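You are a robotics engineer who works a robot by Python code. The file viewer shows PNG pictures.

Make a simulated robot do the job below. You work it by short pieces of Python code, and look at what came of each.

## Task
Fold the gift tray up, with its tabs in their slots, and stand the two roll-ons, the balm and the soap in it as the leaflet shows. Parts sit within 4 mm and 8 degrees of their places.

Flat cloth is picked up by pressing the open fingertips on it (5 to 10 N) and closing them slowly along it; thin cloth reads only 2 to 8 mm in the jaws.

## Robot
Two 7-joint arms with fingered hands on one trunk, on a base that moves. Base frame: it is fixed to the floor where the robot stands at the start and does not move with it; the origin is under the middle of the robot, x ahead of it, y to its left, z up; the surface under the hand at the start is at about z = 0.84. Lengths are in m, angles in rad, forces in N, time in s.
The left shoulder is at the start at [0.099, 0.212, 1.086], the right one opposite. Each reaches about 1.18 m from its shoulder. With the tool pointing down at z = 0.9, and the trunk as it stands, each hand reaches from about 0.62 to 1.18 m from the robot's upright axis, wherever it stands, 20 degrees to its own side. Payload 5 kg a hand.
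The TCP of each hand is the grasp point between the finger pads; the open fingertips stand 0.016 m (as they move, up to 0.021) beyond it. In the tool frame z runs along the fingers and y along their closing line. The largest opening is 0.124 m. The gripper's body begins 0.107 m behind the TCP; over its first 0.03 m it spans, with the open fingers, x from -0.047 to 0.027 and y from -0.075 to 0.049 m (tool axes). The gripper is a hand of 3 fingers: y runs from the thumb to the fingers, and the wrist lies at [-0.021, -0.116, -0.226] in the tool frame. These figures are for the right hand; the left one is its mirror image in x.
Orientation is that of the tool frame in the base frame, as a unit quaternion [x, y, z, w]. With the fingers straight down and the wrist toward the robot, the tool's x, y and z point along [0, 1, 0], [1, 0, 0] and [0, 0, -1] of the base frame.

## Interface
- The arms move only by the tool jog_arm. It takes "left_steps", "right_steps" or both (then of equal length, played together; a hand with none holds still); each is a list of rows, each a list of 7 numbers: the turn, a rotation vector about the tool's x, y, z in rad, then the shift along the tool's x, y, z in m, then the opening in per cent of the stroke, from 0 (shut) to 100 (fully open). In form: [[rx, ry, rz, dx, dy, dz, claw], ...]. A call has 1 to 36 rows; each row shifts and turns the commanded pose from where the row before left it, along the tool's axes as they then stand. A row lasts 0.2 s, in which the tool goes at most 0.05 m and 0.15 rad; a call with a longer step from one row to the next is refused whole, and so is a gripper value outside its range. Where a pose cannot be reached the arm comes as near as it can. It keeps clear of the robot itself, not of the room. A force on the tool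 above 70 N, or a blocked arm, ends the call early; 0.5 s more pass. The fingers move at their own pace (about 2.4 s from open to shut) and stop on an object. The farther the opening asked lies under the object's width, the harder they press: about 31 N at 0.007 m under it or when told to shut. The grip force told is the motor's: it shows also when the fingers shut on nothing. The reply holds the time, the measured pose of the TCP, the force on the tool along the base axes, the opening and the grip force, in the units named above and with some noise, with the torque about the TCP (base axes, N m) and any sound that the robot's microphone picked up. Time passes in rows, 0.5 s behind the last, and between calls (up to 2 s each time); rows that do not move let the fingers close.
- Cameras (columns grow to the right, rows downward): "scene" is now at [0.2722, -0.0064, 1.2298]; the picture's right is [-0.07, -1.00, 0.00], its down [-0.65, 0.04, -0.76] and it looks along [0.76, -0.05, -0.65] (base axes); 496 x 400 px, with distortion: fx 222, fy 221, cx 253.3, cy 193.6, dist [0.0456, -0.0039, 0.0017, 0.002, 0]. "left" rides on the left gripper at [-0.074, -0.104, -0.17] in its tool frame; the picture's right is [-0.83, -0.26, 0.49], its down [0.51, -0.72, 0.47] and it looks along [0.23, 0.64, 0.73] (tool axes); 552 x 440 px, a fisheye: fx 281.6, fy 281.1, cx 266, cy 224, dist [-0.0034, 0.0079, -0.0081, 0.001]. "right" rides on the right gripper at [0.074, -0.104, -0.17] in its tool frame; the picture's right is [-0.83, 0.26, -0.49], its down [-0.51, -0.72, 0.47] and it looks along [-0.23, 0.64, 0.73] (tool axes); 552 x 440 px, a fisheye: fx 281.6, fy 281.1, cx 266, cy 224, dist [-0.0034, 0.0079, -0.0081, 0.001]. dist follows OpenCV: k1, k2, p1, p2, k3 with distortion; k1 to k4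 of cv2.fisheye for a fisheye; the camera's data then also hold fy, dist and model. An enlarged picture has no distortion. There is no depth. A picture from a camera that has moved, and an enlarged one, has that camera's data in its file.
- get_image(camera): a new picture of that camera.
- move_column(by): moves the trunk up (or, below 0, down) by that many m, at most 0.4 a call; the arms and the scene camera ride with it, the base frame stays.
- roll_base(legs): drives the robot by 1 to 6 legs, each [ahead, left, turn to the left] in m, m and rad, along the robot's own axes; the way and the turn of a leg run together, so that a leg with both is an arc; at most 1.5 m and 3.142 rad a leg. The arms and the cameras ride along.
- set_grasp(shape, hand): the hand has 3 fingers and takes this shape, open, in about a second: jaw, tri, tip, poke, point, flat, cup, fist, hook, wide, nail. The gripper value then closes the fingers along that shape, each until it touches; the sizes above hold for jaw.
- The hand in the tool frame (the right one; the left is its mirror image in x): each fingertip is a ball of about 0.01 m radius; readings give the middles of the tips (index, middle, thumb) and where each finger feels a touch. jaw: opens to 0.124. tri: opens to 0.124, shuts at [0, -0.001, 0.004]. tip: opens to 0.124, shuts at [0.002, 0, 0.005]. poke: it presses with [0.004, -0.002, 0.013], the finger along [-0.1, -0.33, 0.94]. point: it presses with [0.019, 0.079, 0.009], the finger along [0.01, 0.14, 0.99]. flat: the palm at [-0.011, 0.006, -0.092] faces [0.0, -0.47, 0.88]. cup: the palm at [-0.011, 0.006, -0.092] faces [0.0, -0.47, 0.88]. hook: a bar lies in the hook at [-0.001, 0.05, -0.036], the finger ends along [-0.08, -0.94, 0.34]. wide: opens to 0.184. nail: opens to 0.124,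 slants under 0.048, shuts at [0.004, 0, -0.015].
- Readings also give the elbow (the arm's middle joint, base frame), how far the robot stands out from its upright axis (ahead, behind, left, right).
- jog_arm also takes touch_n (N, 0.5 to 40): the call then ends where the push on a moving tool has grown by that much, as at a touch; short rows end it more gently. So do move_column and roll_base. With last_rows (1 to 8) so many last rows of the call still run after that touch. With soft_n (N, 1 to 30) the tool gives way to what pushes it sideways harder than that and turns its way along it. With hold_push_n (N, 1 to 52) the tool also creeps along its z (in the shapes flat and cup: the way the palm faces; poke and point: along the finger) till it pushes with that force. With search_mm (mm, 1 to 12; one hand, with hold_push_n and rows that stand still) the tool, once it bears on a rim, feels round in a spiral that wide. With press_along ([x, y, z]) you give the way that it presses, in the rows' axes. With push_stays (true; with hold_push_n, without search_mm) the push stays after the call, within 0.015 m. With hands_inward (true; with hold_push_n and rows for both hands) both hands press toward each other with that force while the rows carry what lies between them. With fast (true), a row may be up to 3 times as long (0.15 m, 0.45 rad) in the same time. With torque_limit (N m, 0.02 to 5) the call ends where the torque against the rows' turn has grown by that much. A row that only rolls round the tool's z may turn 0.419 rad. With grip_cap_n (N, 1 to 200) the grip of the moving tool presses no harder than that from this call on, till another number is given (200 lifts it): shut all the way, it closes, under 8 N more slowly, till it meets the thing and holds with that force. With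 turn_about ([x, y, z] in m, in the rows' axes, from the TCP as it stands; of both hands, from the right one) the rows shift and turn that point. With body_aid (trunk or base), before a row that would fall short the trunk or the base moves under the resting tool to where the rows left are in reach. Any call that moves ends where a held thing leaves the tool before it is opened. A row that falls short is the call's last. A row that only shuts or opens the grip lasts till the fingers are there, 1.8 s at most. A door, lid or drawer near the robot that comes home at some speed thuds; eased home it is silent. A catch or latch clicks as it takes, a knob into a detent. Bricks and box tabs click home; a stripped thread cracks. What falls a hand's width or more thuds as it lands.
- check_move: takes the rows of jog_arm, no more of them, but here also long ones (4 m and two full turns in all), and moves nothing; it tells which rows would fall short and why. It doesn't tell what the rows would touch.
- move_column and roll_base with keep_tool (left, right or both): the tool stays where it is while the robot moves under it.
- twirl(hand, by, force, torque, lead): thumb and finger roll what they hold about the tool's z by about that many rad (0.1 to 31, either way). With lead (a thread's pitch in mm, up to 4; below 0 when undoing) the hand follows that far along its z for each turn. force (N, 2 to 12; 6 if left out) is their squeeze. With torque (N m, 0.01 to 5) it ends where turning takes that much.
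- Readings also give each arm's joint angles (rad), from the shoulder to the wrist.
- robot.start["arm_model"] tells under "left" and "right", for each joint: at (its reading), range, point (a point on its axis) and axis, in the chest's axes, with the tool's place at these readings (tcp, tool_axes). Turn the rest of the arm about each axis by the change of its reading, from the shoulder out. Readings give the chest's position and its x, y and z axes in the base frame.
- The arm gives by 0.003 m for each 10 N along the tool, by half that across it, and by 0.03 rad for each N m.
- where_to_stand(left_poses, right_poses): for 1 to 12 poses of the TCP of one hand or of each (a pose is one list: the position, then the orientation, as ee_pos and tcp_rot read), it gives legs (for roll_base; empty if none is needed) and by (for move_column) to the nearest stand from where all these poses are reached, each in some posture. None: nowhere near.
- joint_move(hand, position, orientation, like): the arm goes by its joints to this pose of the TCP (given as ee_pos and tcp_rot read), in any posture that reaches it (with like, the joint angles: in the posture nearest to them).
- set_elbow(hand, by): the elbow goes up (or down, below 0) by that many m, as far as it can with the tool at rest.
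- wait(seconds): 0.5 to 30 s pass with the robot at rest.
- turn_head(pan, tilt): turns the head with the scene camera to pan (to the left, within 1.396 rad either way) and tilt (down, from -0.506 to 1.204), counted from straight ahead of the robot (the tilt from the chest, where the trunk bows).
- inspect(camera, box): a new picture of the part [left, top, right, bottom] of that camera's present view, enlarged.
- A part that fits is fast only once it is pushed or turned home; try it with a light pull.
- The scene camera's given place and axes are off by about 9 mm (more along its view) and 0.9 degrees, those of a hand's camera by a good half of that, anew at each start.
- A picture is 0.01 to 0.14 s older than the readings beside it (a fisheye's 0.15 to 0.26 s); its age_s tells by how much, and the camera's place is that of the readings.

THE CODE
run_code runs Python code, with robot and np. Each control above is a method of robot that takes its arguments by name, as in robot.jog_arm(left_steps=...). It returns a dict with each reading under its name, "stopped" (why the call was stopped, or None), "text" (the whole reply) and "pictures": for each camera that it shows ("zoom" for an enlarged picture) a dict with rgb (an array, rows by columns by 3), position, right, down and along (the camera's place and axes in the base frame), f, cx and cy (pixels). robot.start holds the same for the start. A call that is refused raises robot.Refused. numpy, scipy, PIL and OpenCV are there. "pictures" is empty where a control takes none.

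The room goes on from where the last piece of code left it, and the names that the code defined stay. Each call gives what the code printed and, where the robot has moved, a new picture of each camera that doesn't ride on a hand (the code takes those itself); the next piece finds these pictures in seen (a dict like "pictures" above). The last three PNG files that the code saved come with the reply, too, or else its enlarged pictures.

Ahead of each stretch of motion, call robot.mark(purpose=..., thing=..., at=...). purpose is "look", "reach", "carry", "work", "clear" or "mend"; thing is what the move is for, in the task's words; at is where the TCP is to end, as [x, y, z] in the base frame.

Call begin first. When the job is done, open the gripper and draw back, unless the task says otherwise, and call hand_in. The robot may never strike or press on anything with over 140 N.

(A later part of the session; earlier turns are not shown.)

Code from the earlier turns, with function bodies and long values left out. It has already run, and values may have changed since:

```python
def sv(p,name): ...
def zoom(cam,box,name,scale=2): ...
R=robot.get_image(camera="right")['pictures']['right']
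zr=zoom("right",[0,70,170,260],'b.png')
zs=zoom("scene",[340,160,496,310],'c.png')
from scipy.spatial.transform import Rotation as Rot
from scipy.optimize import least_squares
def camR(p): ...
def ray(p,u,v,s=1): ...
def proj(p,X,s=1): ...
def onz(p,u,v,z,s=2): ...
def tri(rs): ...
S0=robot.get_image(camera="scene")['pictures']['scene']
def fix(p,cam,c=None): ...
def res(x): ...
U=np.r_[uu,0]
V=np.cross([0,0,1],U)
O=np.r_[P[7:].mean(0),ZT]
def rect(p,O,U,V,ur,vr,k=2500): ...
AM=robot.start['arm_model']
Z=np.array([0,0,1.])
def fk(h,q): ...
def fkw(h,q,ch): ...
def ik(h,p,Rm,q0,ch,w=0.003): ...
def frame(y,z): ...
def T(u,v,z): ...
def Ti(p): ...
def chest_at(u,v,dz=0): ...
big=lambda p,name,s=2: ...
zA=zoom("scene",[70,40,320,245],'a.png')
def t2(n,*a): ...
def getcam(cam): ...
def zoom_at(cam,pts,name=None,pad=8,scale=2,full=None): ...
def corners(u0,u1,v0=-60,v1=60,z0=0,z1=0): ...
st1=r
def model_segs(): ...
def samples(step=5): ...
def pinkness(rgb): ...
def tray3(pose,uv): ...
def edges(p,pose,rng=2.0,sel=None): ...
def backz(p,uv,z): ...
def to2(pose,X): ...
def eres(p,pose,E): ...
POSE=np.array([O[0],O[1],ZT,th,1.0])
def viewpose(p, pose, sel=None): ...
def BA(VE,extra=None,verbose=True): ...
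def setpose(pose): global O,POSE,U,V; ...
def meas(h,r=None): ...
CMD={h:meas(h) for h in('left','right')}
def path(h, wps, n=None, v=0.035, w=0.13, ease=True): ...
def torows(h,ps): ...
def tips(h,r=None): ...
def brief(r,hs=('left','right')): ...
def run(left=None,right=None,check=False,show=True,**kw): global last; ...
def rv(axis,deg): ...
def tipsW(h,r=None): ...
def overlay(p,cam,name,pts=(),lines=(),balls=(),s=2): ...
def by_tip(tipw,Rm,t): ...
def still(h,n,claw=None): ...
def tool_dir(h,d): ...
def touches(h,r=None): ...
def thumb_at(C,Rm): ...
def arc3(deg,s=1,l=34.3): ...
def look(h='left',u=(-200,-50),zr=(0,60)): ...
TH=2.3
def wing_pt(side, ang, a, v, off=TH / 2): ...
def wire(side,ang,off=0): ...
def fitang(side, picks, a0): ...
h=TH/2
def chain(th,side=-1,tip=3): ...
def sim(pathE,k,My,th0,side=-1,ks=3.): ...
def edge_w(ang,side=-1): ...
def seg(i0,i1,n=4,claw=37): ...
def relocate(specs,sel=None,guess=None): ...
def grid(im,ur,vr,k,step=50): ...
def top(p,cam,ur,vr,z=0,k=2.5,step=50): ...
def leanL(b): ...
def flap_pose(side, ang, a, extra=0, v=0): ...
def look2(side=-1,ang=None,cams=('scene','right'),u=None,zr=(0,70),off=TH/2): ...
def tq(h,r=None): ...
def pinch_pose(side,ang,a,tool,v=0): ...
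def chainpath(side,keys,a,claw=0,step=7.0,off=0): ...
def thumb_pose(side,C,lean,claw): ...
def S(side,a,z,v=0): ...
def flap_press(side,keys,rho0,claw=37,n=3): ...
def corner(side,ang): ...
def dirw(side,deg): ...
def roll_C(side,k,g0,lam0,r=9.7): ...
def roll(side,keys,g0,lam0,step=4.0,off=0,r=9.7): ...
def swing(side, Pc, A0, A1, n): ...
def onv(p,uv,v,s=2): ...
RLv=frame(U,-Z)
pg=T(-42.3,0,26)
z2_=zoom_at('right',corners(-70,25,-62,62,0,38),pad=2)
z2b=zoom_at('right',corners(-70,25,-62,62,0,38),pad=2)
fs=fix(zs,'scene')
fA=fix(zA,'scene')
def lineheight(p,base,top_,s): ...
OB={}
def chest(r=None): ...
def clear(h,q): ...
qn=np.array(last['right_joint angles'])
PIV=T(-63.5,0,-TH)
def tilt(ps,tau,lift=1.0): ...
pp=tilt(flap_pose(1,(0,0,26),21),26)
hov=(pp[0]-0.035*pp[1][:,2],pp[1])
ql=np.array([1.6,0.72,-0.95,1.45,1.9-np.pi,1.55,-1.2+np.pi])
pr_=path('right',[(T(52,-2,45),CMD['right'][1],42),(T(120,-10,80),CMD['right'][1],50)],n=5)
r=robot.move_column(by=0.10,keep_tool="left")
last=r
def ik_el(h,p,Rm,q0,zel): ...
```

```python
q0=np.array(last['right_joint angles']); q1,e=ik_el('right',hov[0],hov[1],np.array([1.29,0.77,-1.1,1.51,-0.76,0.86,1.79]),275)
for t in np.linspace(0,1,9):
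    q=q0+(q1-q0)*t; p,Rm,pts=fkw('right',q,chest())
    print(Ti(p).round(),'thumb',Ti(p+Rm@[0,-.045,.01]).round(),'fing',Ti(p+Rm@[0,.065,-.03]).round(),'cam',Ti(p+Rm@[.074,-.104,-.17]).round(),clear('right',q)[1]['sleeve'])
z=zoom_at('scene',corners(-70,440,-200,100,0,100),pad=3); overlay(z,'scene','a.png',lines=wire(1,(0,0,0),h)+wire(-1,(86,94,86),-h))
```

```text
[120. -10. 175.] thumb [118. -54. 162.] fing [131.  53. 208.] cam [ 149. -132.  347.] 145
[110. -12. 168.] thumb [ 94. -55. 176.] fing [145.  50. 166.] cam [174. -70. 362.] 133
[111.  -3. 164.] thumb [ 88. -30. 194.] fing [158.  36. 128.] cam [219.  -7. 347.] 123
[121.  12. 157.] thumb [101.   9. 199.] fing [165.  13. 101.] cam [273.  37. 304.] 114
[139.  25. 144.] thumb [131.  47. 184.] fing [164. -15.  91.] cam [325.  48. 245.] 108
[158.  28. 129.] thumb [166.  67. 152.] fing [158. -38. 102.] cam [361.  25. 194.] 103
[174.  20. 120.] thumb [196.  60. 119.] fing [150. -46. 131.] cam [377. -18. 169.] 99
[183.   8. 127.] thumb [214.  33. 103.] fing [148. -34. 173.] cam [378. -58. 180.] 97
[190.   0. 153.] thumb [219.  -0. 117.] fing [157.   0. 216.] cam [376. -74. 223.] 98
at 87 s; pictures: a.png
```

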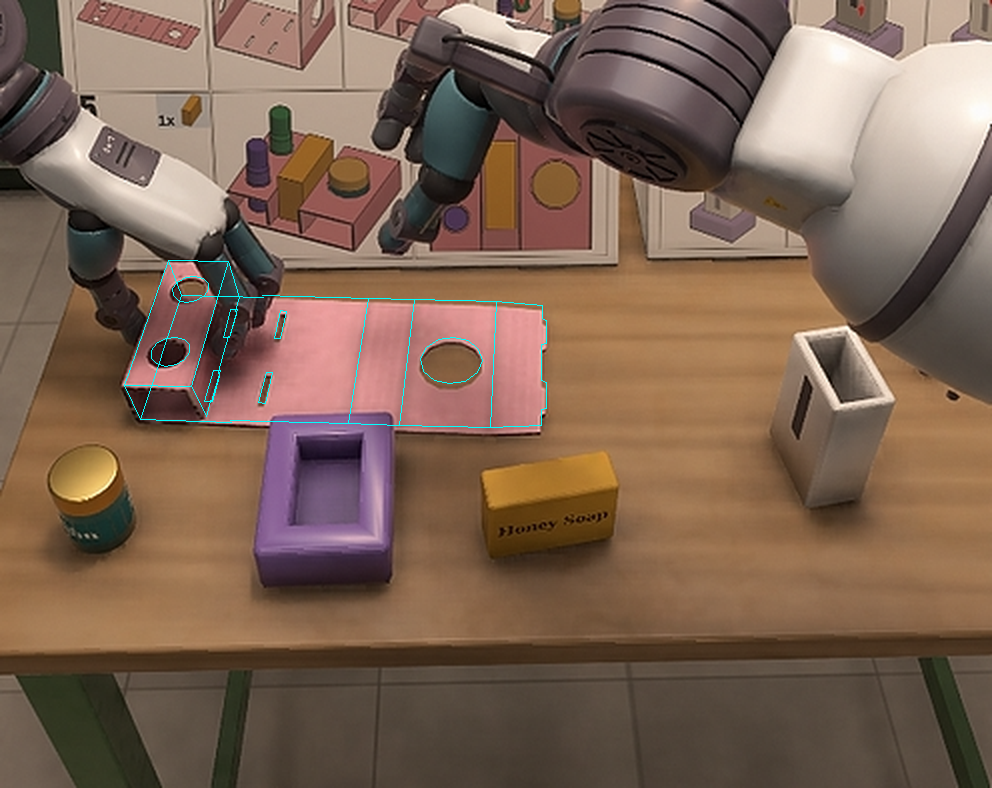

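```python
r=robot.joint_move(hand="right",position=hov[0].tolist(),orientation=Rot.from_matrix(hov[1]).as_quat().tolist(),like=q1.tolist()); last=r; CMD['right']=hov; brief(r); print(clear('right',np.array(r['right_joint angles'])))
o=relocate([('scene',(-10,225)),('right',(60,225))],sel=lambda s:s[0]>5)
```

```text
t 92.3 stopped: None
left tcp [-42.2  -0.3  27.5] cmd [-42.3   0.   26. ] rot err [-0.  -0.2 -0.2] F(u,v,z) [ 0.9  0.  -0.1] open 0.0436 grip 8.6 
   tips [[-10.7, -8.9, 22.7], [-10.3, 15.2, 22.3], [-74.4, -0.5, 24.7]] q [ 1.26  0.64 -0.96  1.3   1.65 -1.37 -1.24] elbow [-297. -398.  253.]
right tcp [190.9  -0.5 152.7] cmd [189.9   0.  152.8] rot err [-0.1  0.1 -0.3] F(u,v,z) [-0.4 -0.5  0.1] open 0.0611 grip 0.1 
   tips [[154.8, -8.1, 173.7], [155.8, 15.2, 174.1], [221.8, -0.6, 124.3]] q [ 1.27  0.77 -1.09  1.51 -0.78  0.86  1.8 ] elbow [ 690. -330.  278.]
  >> left_touch: [[-0.0084, 0.0244, 0.005], [0.016, 0.0238, 0.0043], [-0.0002, -0.0234, 0.0026]]
(array([ 691., -330.,  276.]), {'purple': 132, 'wax': 173, 'cap': 158, 'sleeve': 97, 'green': 161})
scene 127 0.29 [-0.1 -3.   0. ] -0.16
right 120 0.48 [ 2.2 -2.1  0. ] -0.38
at 92 s; pictures: scene, 270_zoom.png, 272_zoom.png
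```

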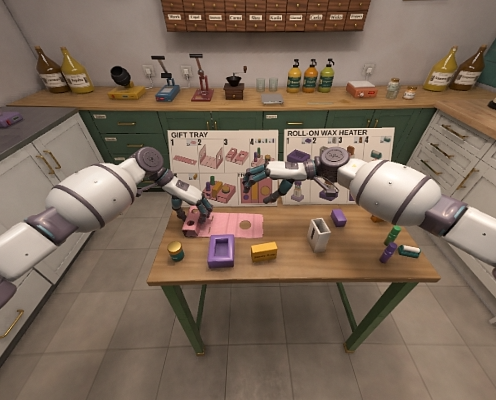

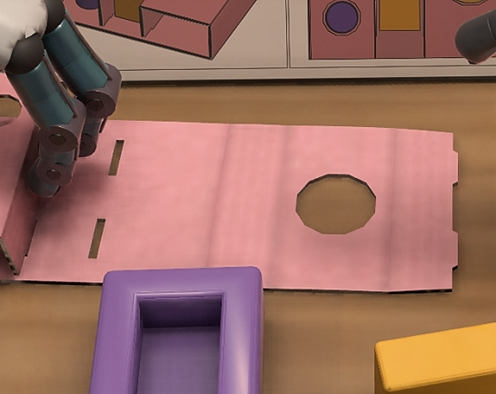

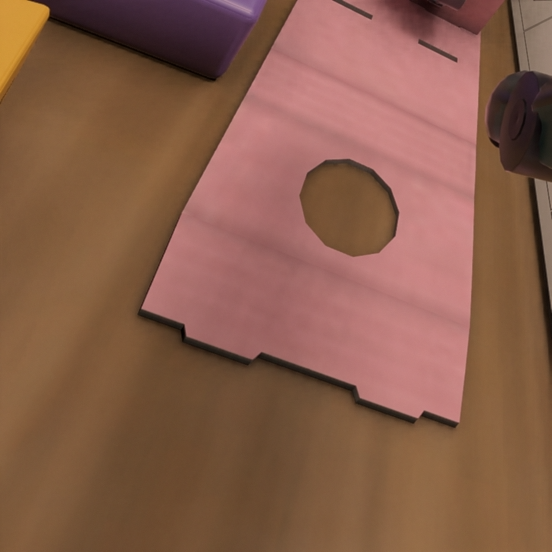

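```python
m=o.mean(0); setpose([m[0],m[1],POSE[2],m[2],POSE[4]]); PIV=T(-63.5,0,-TH)
GL=(pg,RLv,28)
def ease(n): s=np.arange(1,n+1)/n; return 0.6*s+0.4*(3*s**2-2*s**3)
ps=[tilt(GL,26*s) for s in ease(6)]
robot.mark(purpose="work",thing="tip the gift tray up",at=ps[-1][0].round(4).tolist())
r=run(left=ps)
def wire_t(tau,ang): return [[tilt((X,np.eye(3)),tau)[0] for X in L_] for L_ in wire(1,ang,h)]
z=zoom_at('scene',corners(-90,230,-60,60,0,140),pad=3); overlay(z,'scene','a.png',lines=wire_t(26,(0,0,0)))
z=zoom_at('right',[tilt((X,np.eye(3)),26)[0] for X in corners(60,230)],pad=3); overlay(z,'right','b.png',lines=wire_t(26,(0,0,0)))
```

```text
t 94.1 stopped: None
left tcp [-59.3   1.1  33.5] cmd [-57.8   2.3  33. ] rot err [-0.1 -0.2 -0.2] F(u,v,z) [-1.1  0.3  0.9] open 0.0328 grip 3.3 
   tips [[-37.3, -7.4, 40.1], [-36.2, 16.1, 41.0], [-78.0, 1.1, 22.1]] q [ 1.14  0.61 -0.74  1.08  2.   -1.45 -1.54] elbow [-287. -418.  217.]
right tcp [188.9   3.4 152.6] cmd [188.8   3.4 152.8] rot err [-0.1 -0.1  0.1] F(u,v,z) [ 0.1 -0.4 -0.6] open 0.0611 grip 0.1 
   tips [[152.9, -4.6, 173.7], [153.7, 18.7, 174.1], [219.7, 3.7, 124.1]] q [ 1.27  0.77 -1.09  1.51 -0.78  0.87  1.79] elbow [ 692. -322.  276.]
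  >> left_touch: [[-0.0073, 0.0156, -0.0013], -, [0.0, -0.0125, 0.0]]
  >> left joints allow a turn about the tool's z of: [1.571, -4.189]
at 95 s; pictures: scene, a.png, b.png
```

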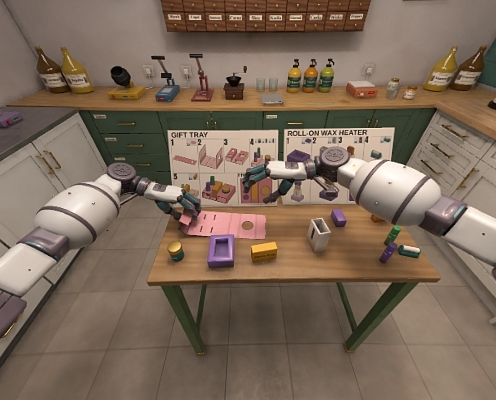

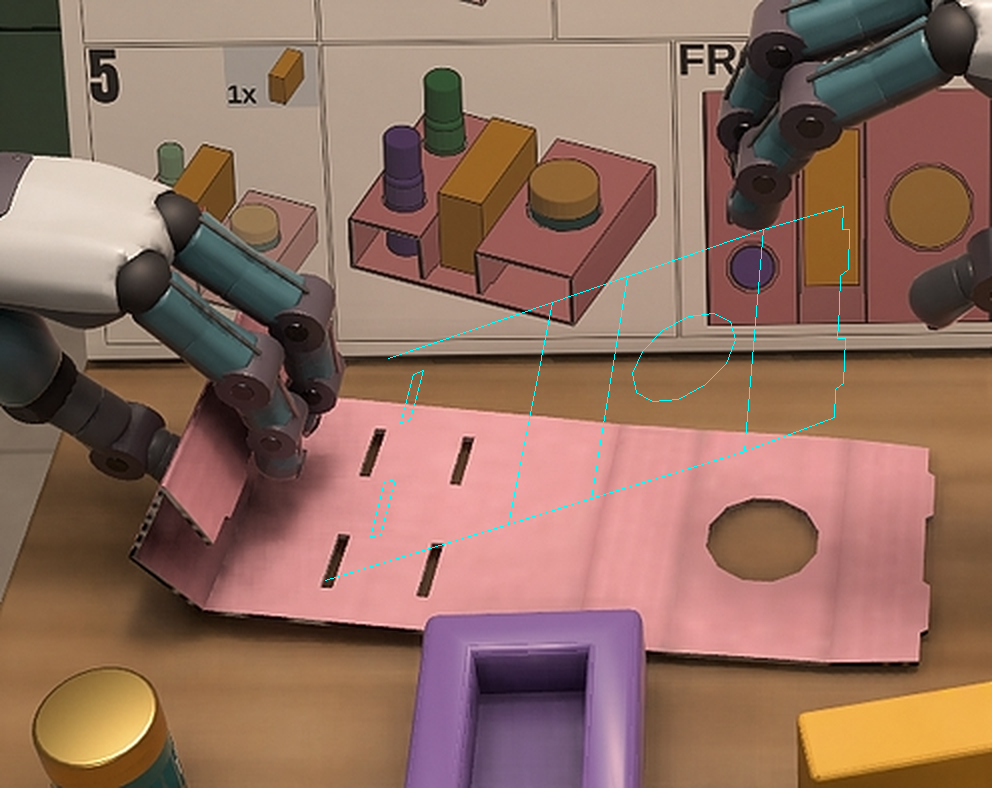

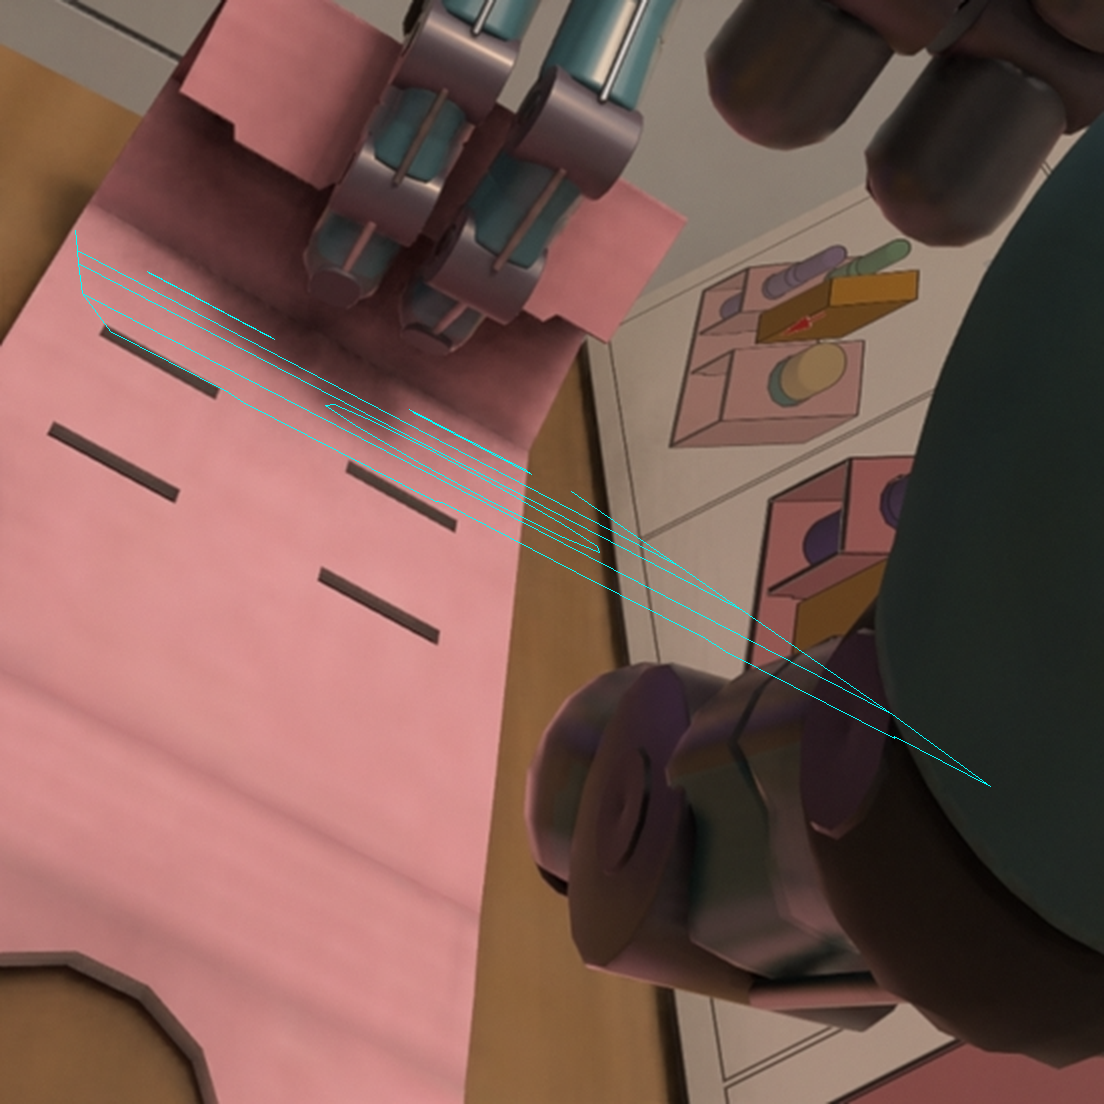

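```python
print(last['text'].split('head pan')[-1])
za_=zoom_at('scene',corners(-100,40,-60,60,0,80),pad=3); overlay(za_,'scene','a.png',balls=tipsW('left'))
zb_=zoom_at('scene',corners(-100,240,-60,60,0,60),pad=3); overlay(zb_,'scene','b.png')
zc_=zoom_at('right',corners(-100,240,-60,60,0,60),pad=3); overlay(zc_,'right','c.png')
```

```text
, tilt: [-0.068, 0.703]
at 95 s; pictures: a.png, b.png, c.png
```

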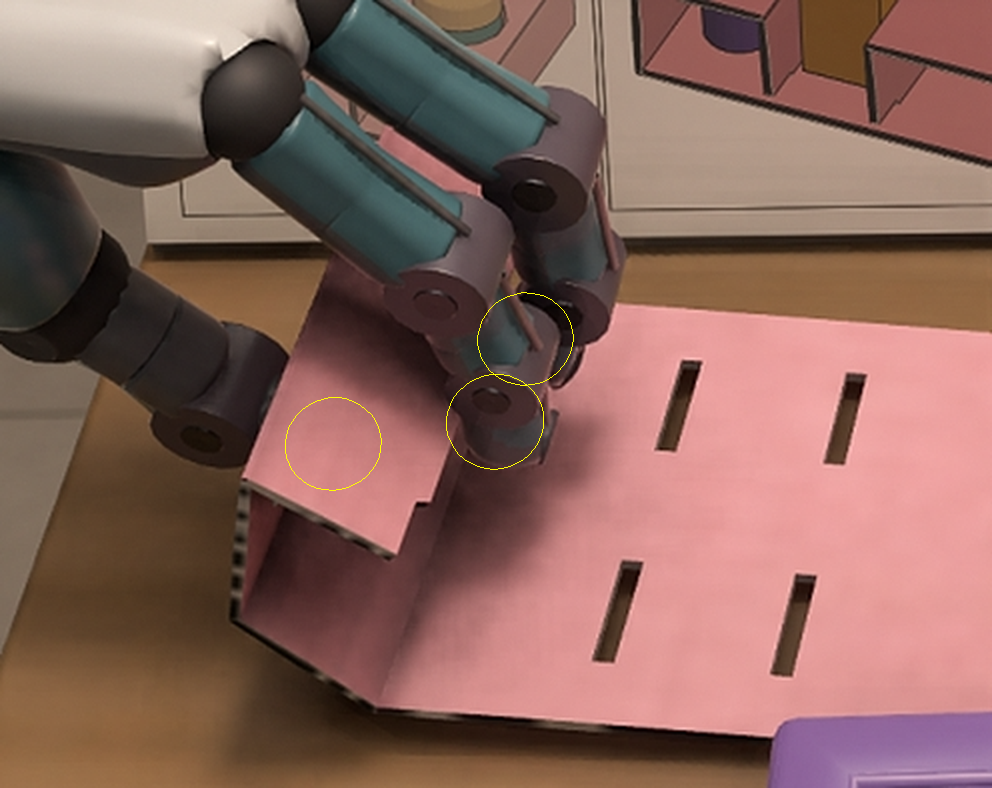

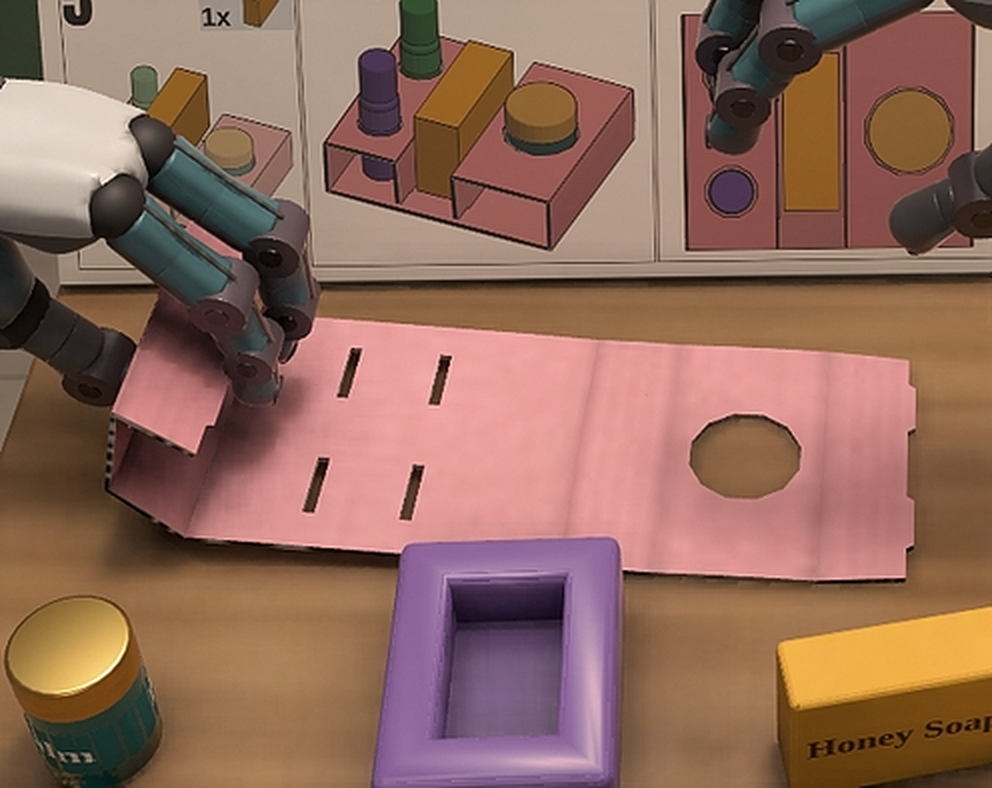

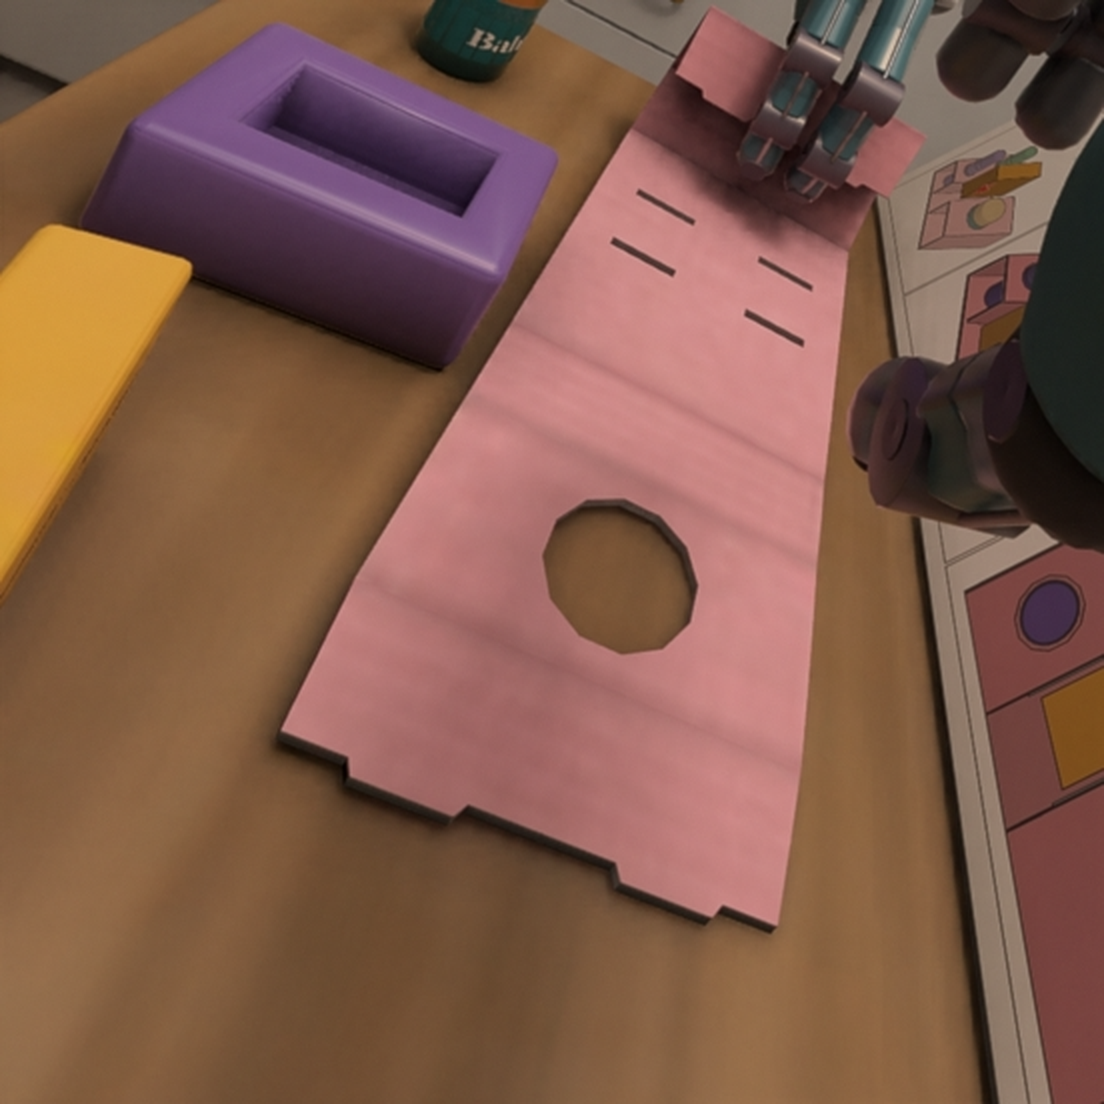

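```python
p=fix(za_,'scene'); pr2=fix(zc_,'right'); pb=fix(zb_,'scene')
for n,uv,dv,uv2 in (('c1',(378,709),0,(632,128)),('c2',(235,618),0,None),('c3',(245,482),0,(711,8)),('sh',(394,556),2.9,(675,68))):
    print(n,onv(p,uv,-59.7+dv).round(1), (Ti(tri([ray(p,*uv,2),ray(pr2,*uv2,2)])[0]).round(1) if uv2 else ''))
for n,a,b in (('NR',(905,578),(281,731)),('FR',(909,359),(778,924)),('hole',(745,456),(620,576)),('sNL',(316,484),(666,207)),('sFL',(349,372),(785,274)),('sNR',(412,492),(643,257))):
    X,e=tri([ray(pb,*a,2),ray(pr2,*b,2)]); print(n,Ti(X).round(1),e)
print(touches('left'),tips('left'))
```

```text
c1 [-54.7 -59.7   8.5] [-54.8 -59.6  10.5]
c2 [-78.6 -59.7  36.4] 
c3 [-67.6 -59.7  77.8] [-68.9 -57.2  75.8]
sh [-43.6 -56.8  53.6] [-43.6 -56.7  52.8]
NR [218.9 -62.6   3.1] [0.8, 0.8]
FR [221.3  51.1   2.4] [0.0, 0.0]
hole [155.4  -4.1   1.4] [0.0, 0.0]
sNL [-11.1 -30.7   8.6] [0.6, 0.6]
sFL [-10.4  29.6   7.2] [0.1, 0.1]
sNR [ 26.6 -31.6   6.8] [0.6, 0.6]
[[-45.8, -6.2, 41.5], None, [-70.5, 1.1, 28.0]] [[-37.3372  -7.3942  40.0582]
 [-36.2161  16.1046  40.9797]
 [-77.9542   1.1249  22.0622]]
at 95 s; pictures: none, as the robot has not moved
```

```python
Cth=tipsW('left')[2]; GL0=(CMD['left'][0].copy(),CMD['left'][1].copy())
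def rock(a,dz=0.004): Rt=rv(V,-a); return (Cth+Rt@(GL0[0]-Cth)+Z*dz*a/30,Rt@GL0[1],28)
pl_=[rock(30*s) for s in ease(7)]
pr_=path('right',[(CMD['right'][0]+0.018*U-0.012*Z,CMD['right'][1],50)],n=7)
run(pl_,pr_,check=True)
robot.mark(purpose="mend",thing="raise the gift tray's right end",at=pl_[-1][0].round(4).tolist())
r=run(pl_,pr_); print(touches('left'))
zb_=zoom_at('scene',corners(-100,240,-60,60,0,130),pad=3); overlay(zb_,'scene','a.png')
zc_=zoom_at('right',corners(-100,240,-60,60,0,110),pad=3); overlay(zc_,'right','b.png')
```

```text
7 rows: every row is in reach
left fingertips at the last pose, as now bent (base frame): [[0.826, 0.279, 0.906], [0.849, 0.268, 0.907], [0.846, 0.302, 0.867]]
right fingertips at the last pose, as now bent (base frame): [[0.739, 0.076, 1.005], [0.761, 0.066, 1.005], [0.719, 0.013, 0.956]]
t 96.7 stopped: None
left tcp [-65.8   1.8  47.3] cmd [-66.    2.3  45.6] rot err [ 0.1 -0.6 -0.1] F(u,v,z) [-0.3 -0.3  0.1] open 0.0295 grip 0.4 
   tips [[-48.3, -7.5, 63.8], [-48.4, 16.9, 64.7], [-78.5, 1.1, 24.3]] q [ 1.11  0.47 -0.56  0.72  2.31 -1.71 -1.77] elbow [-236. -397.  191.]
right tcp [206.1   3.2 140.3] cmd [206.8   3.4 140.8] rot err [-0.1 -0.1  0.1] F(u,v,z) [ 0.5 -0.6 -0.4] open 0.0611 grip 0.0 
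   tips [[170.1, -4.9, 161.4], [170.9, 18.5, 161.8], [236.9, 3.5, 111.8]] q [ 1.25  0.78 -1.07  1.49 -0.76  0.89  1.76] elbow [ 699. -330.  273.]
  >> left_touch: [[-0.0089, 0.0248, -0.0121], -, [0.0001, -0.0162, 0.0028]]
  >> left joints allow a turn about the tool's z of: [0.349, -4.712]
  >> right joints allow a turn about the tool's z of: [0.873, -6.283]
[[-61.8, -7.2, 74.6], None, [-72.7, 2.0, 32.3]]
at 97 s; pictures: scene, a.png, b.png
```

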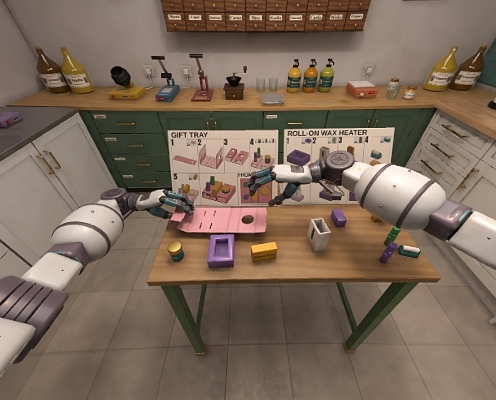

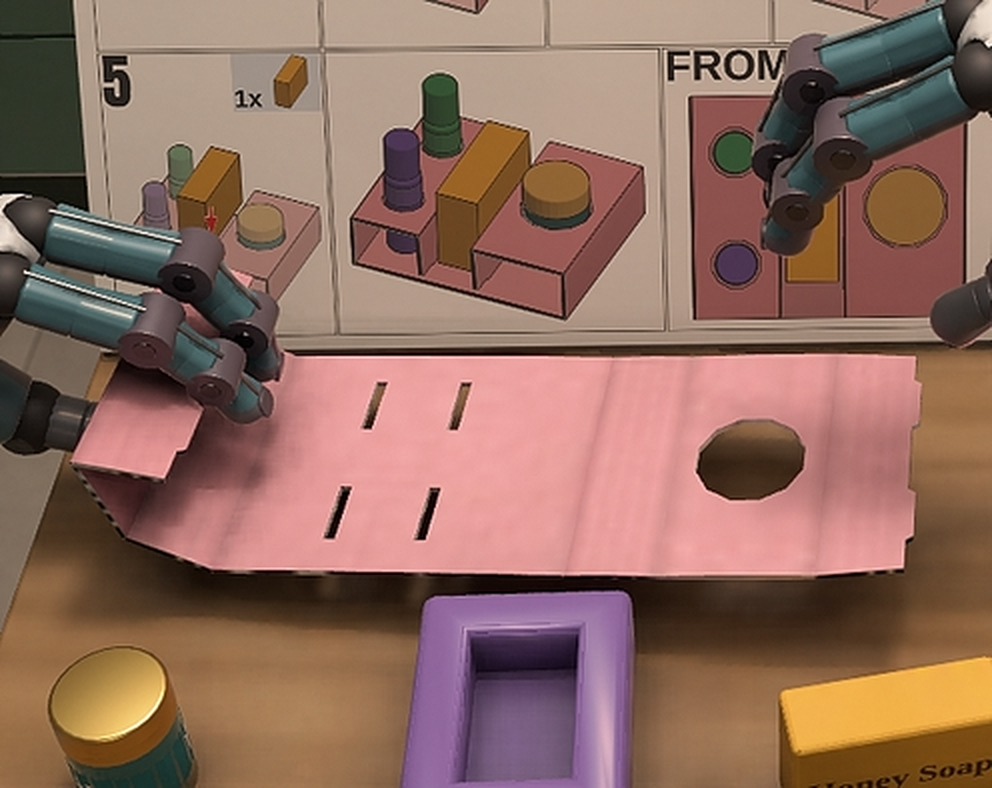

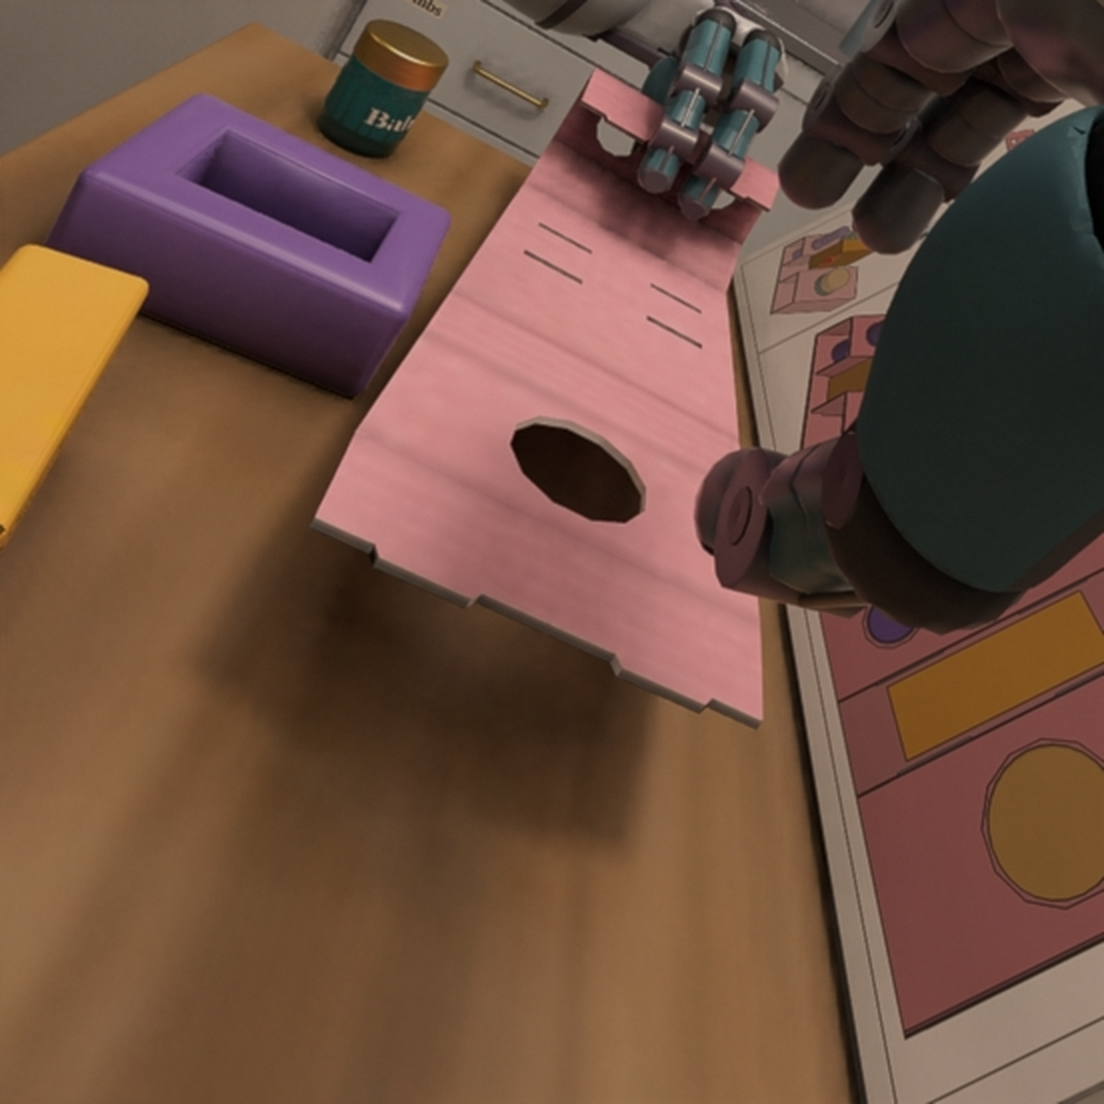

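```python
pr2=fix(zc_,'right'); pb=fix(zb_,'scene'); TP={}
for n,a,b in (('NR',(904,568),(314,517)),('FR',(916,356),(763,720)),('c3N',(816,575),(358,430)),('hole',(750,460),(578,469)),('sNL',(338,512),(565,238)),('sFL',(375,405),(676,298)),('sNR',(427,513),(553,267)),('c1N',(209,568),(503,214)),('Lsh',(164,477),(579,101)),('Lc3',(73,463),(597,68))):
    X,e=tri([ray(pb,*a,2),ray(pr2,*b,2)]); TP[n]=X; print(n,Ti(X).round(1),e)
```

```text
NR [218.4 -68.4  49.1] [1.2, 1.2]
FR [224.   44.8  52. ] [1.6, 1.6]
c3N [184.8 -69.9  45.5] [1.4, 1.4]
hole [156.4  -8.9  41.7] [0.9, 0.9]
sNL [-10.  -31.8  26.6] [0.3, 0.3]
sFL [-6.8 27.8 27.8] [0.0, 0.0]
sNR [ 27.  -33.2  29.7] [0.1, 0.1]
c1N [-58.7 -55.3   5.4] [8.3, 8.3]
Lsh [-64.4 -57.1  71.4] [1.6, 1.6]
Lc3 [-97.1 -58.2  81.1] [0.3, 0.3]
at 97 s; pictures: none, as the robot has not moved
```

```python
pl_=[(*rock(30+14*s)[:2],28-9*min(1,2*s)) for s in ease(5)]
r=run(pl_,grip_cap_n=5); print(touches('left'))
zb_=zoom_at('scene',corners(-100,240,-60,60,0,150),pad=3); overlay(zb_,'scene','a.png')
zc_=zoom_at('right',corners(-60,240,-80,60,20,130),pad=3); overlay(zc_,'right','b.png')
```

```text
t 98.4 stopped: None
left tcp [-73.1   0.9  50.9] cmd [-71.    2.3  49.8] rot err [ 0.3 -0.4 -0.2] F(u,v,z) [ 0.1 -0.4  0.7] open 0.023 grip 1.9 
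   tips [[-62.4, -8.2, 67.4], [-61.4, 15.9, 68.4], [-77.2, 1.0, 31.8]] q [ 1.18  0.36 -0.5   0.39  2.4  -1.92 -1.86] elbow [-194. -363.  203.]
right tcp [205.7   2.8 140.3] cmd [206.8   3.4 140.8] rot err [-0.1 -0.1  0.1] F(u,v,z) [-0.3 -0.5  0.2] open 0.0611 grip 0.2 
   tips [[169.7, -5.2, 161.4], [170.5, 18.1, 161.8], [236.5, 3.1, 111.8]] q [ 1.25  0.78 -1.07  1.49 -0.76  0.89  1.76] elbow [ 699. -330.  273.]
  >> left_touch: [[-0.0098, 0.0209, -0.0131], -, [-0.0003, -0.0096, 0.0019]]
  >> left joints allow a turn about the tool's z of: [0.0, -4.538]
[[-78.1, -8.9, 75.0], None, [-74.6, 0.6, 41.2]]
at 98 s; pictures: scene, a.png, b.png
```

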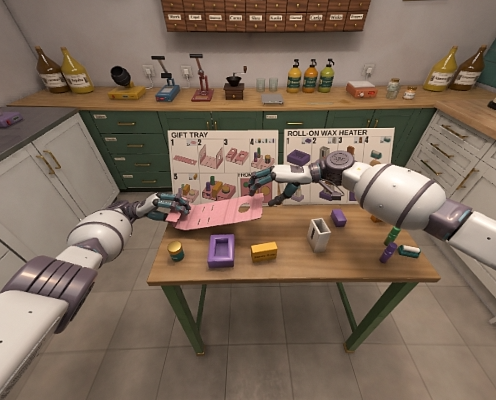

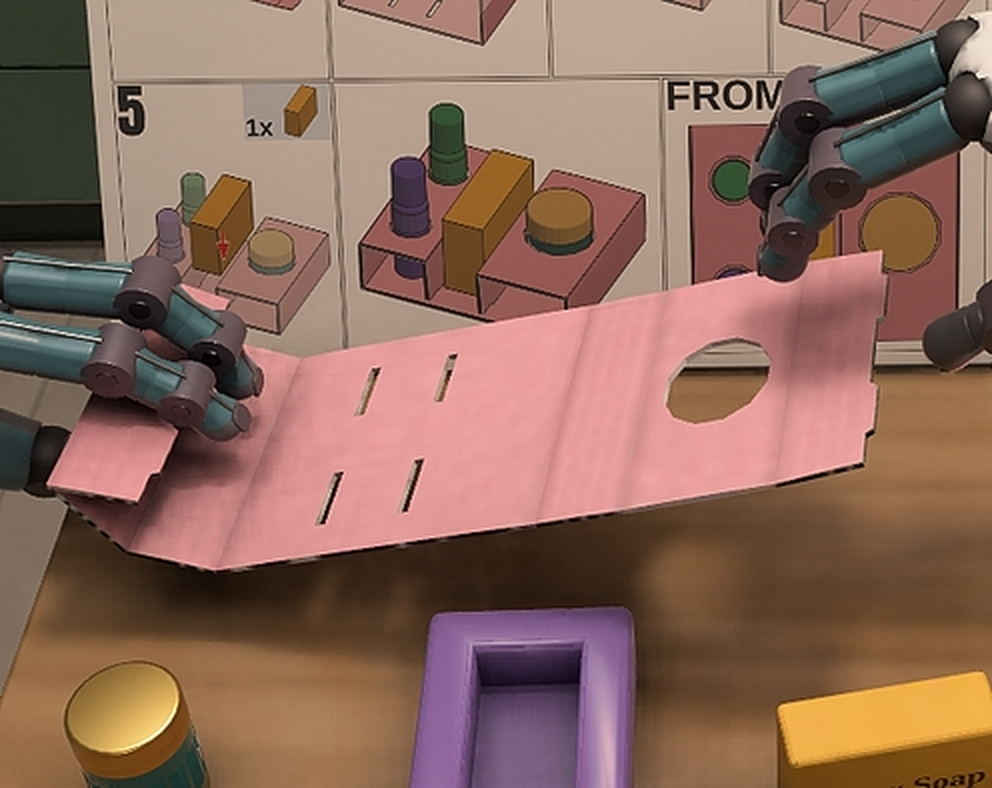

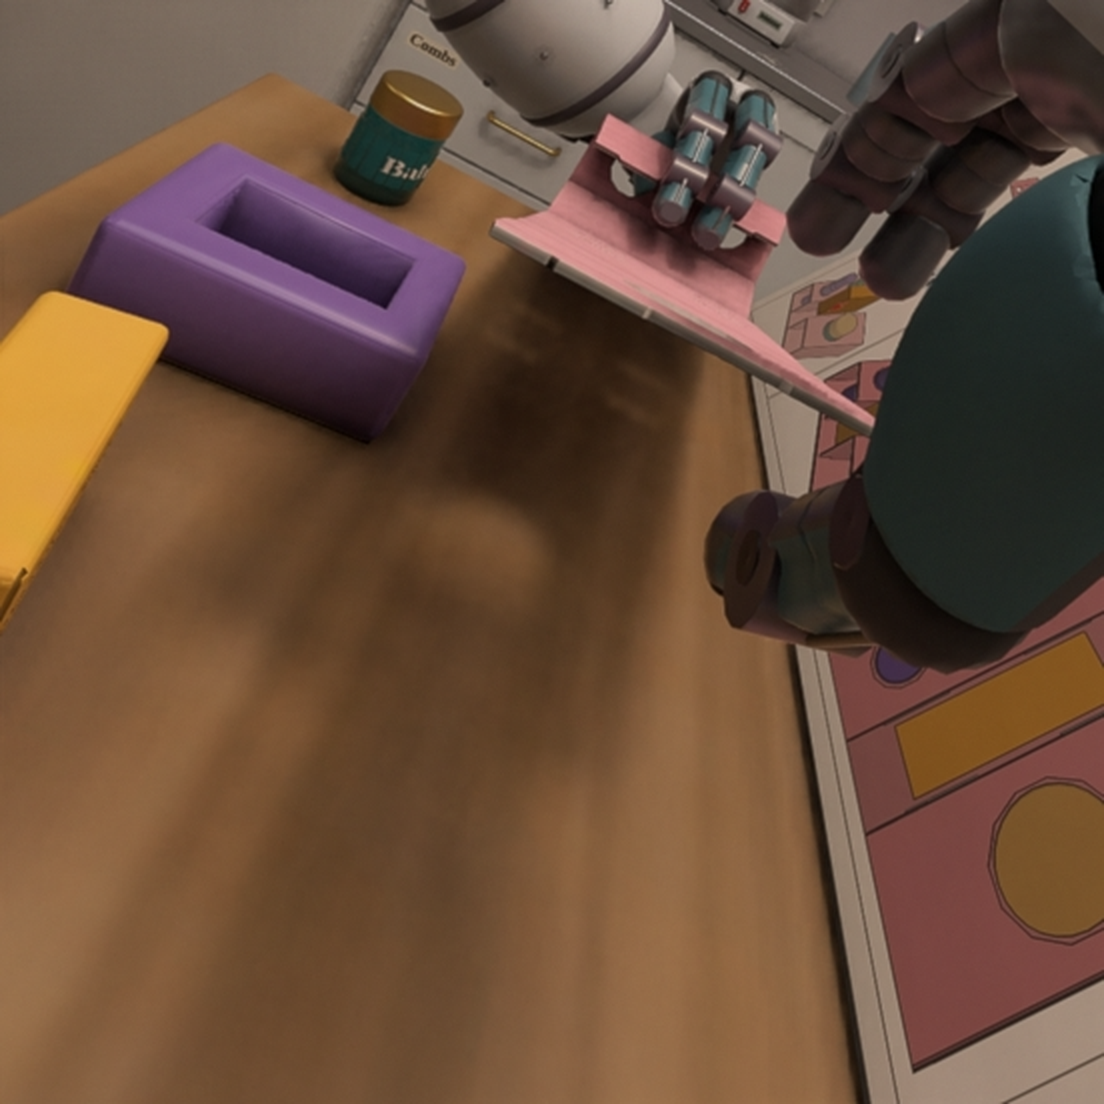

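```python
from PIL import Image
ps_={c:getcam(c) for c in ('scene','left','right')}
for c,p in ps_.items():
    Image.fromarray(p['rgb']).resize((p['rgb'].shape[1]*2,p['rgb'].shape[0]*2),Image.LANCZOS).save(f'{c}.png')
brief(last)
```

```text
t 98.4 stopped: None
left tcp [-73.1   0.9  50.9] cmd [-71.    2.3  49.8] rot err [ 0.3 -0.4 -0.2] F(u,v,z) [ 0.1 -0.4  0.7] open 0.023 grip 1.9 
   tips [[-62.4, -8.2, 67.4], [-61.4, 15.9, 68.4], [-77.2, 1.0, 31.8]] q [ 1.18  0.36 -0.5   0.39  2.4  -1.92 -1.86] elbow [-194. -363.  203.]
right tcp [205.7   2.8 140.3] cmd [206.8   3.4 140.8] rot err [-0.1 -0.1  0.1] F(u,v,z) [-0.3 -0.5  0.2] open 0.0611 grip 0.2 
   tips [[169.7, -5.2, 161.4], [170.5, 18.1, 161.8], [236.5, 3.1, 111.8]] q [ 1.25  0.78 -1.07  1.49 -0.76  0.89  1.76] elbow [ 699. -330.  273.]
  >> left_touch: [[-0.0098, 0.0209, -0.0131], -, [-0.0003, -0.0096, 0.0019]]
  >> left joints allow a turn about the tool's z of: [0.0, -4.538]
at 98 s; pictures: scene.png, left.png, right.png
```

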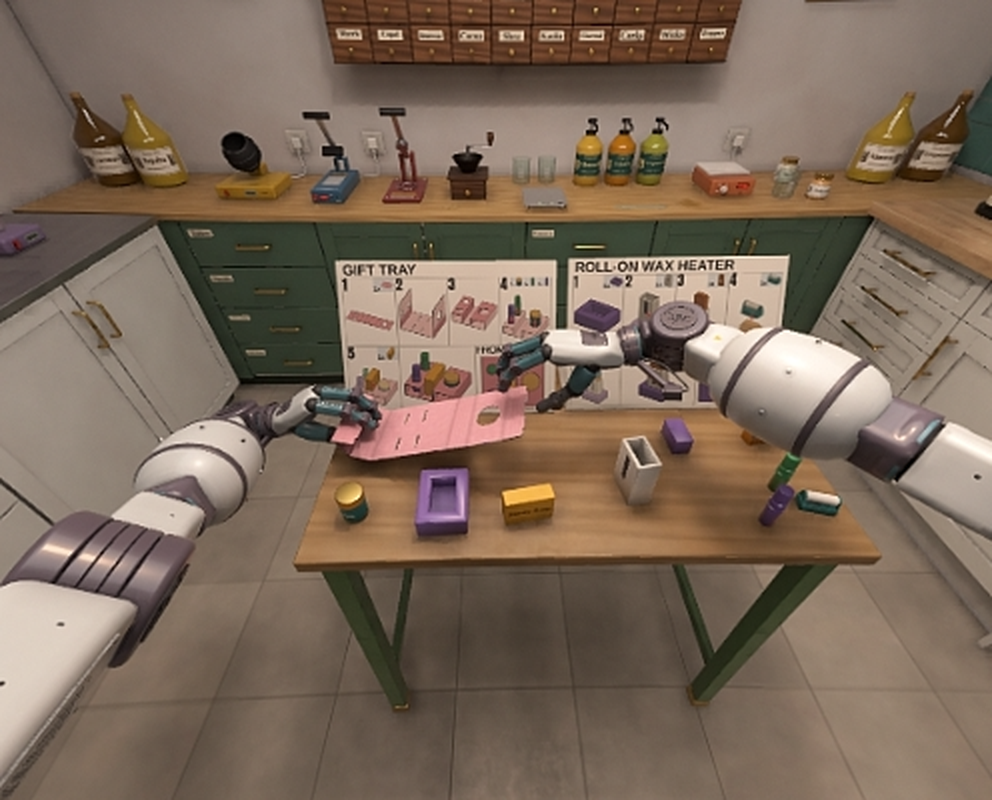

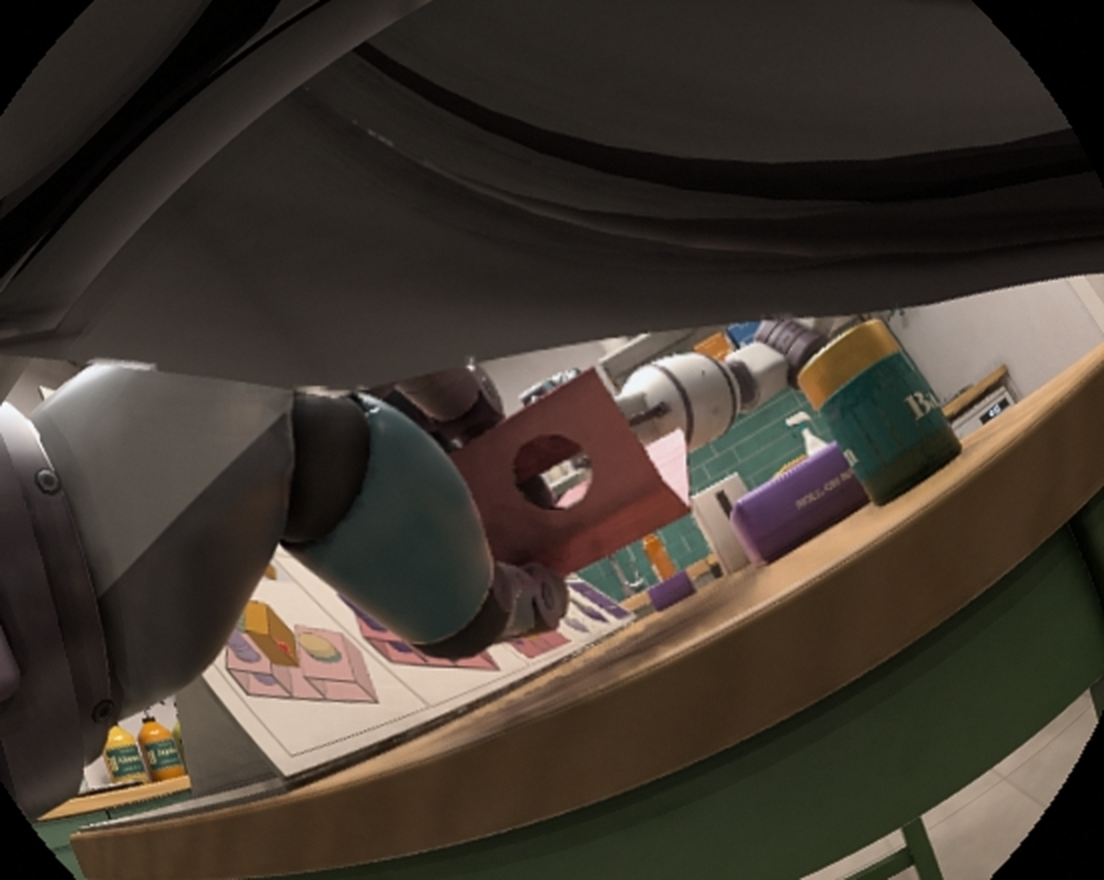

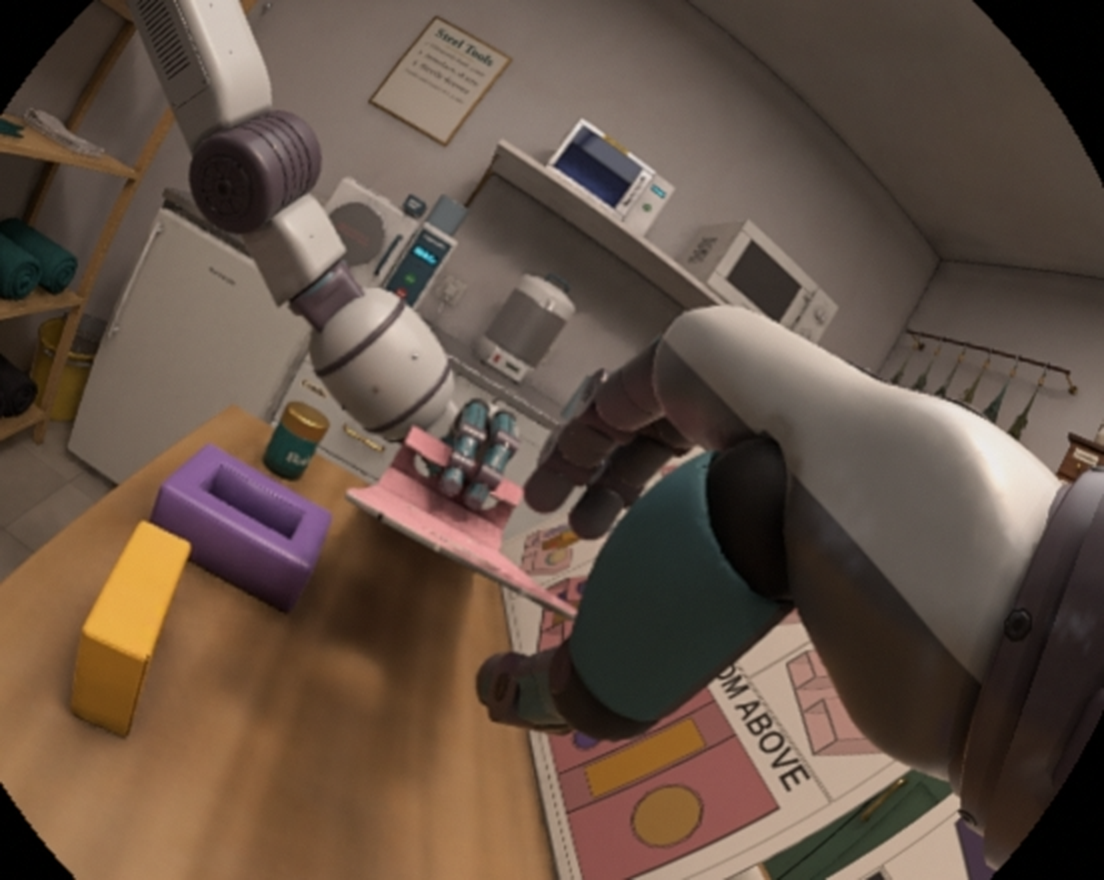

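```python
za=zoom_at('scene',corners(-120,230,-70,70,0,140),'a.png',pad=2)
zb=zoom_at('scene',corners(100,230,-75,65,70,135),'b.png',pad=2)
zc=zoom_at('right',corners(-80,215,-75,65,20,135),'c.png',pad=2)
print(za['rgb'].shape,zb['rgb'].shape,zc['rgb'].shape)
```

```text
(394, 496, 3) (394, 496, 3) (552, 552, 3)
at 98 s; pictures: a.png, b.png, c.png
```

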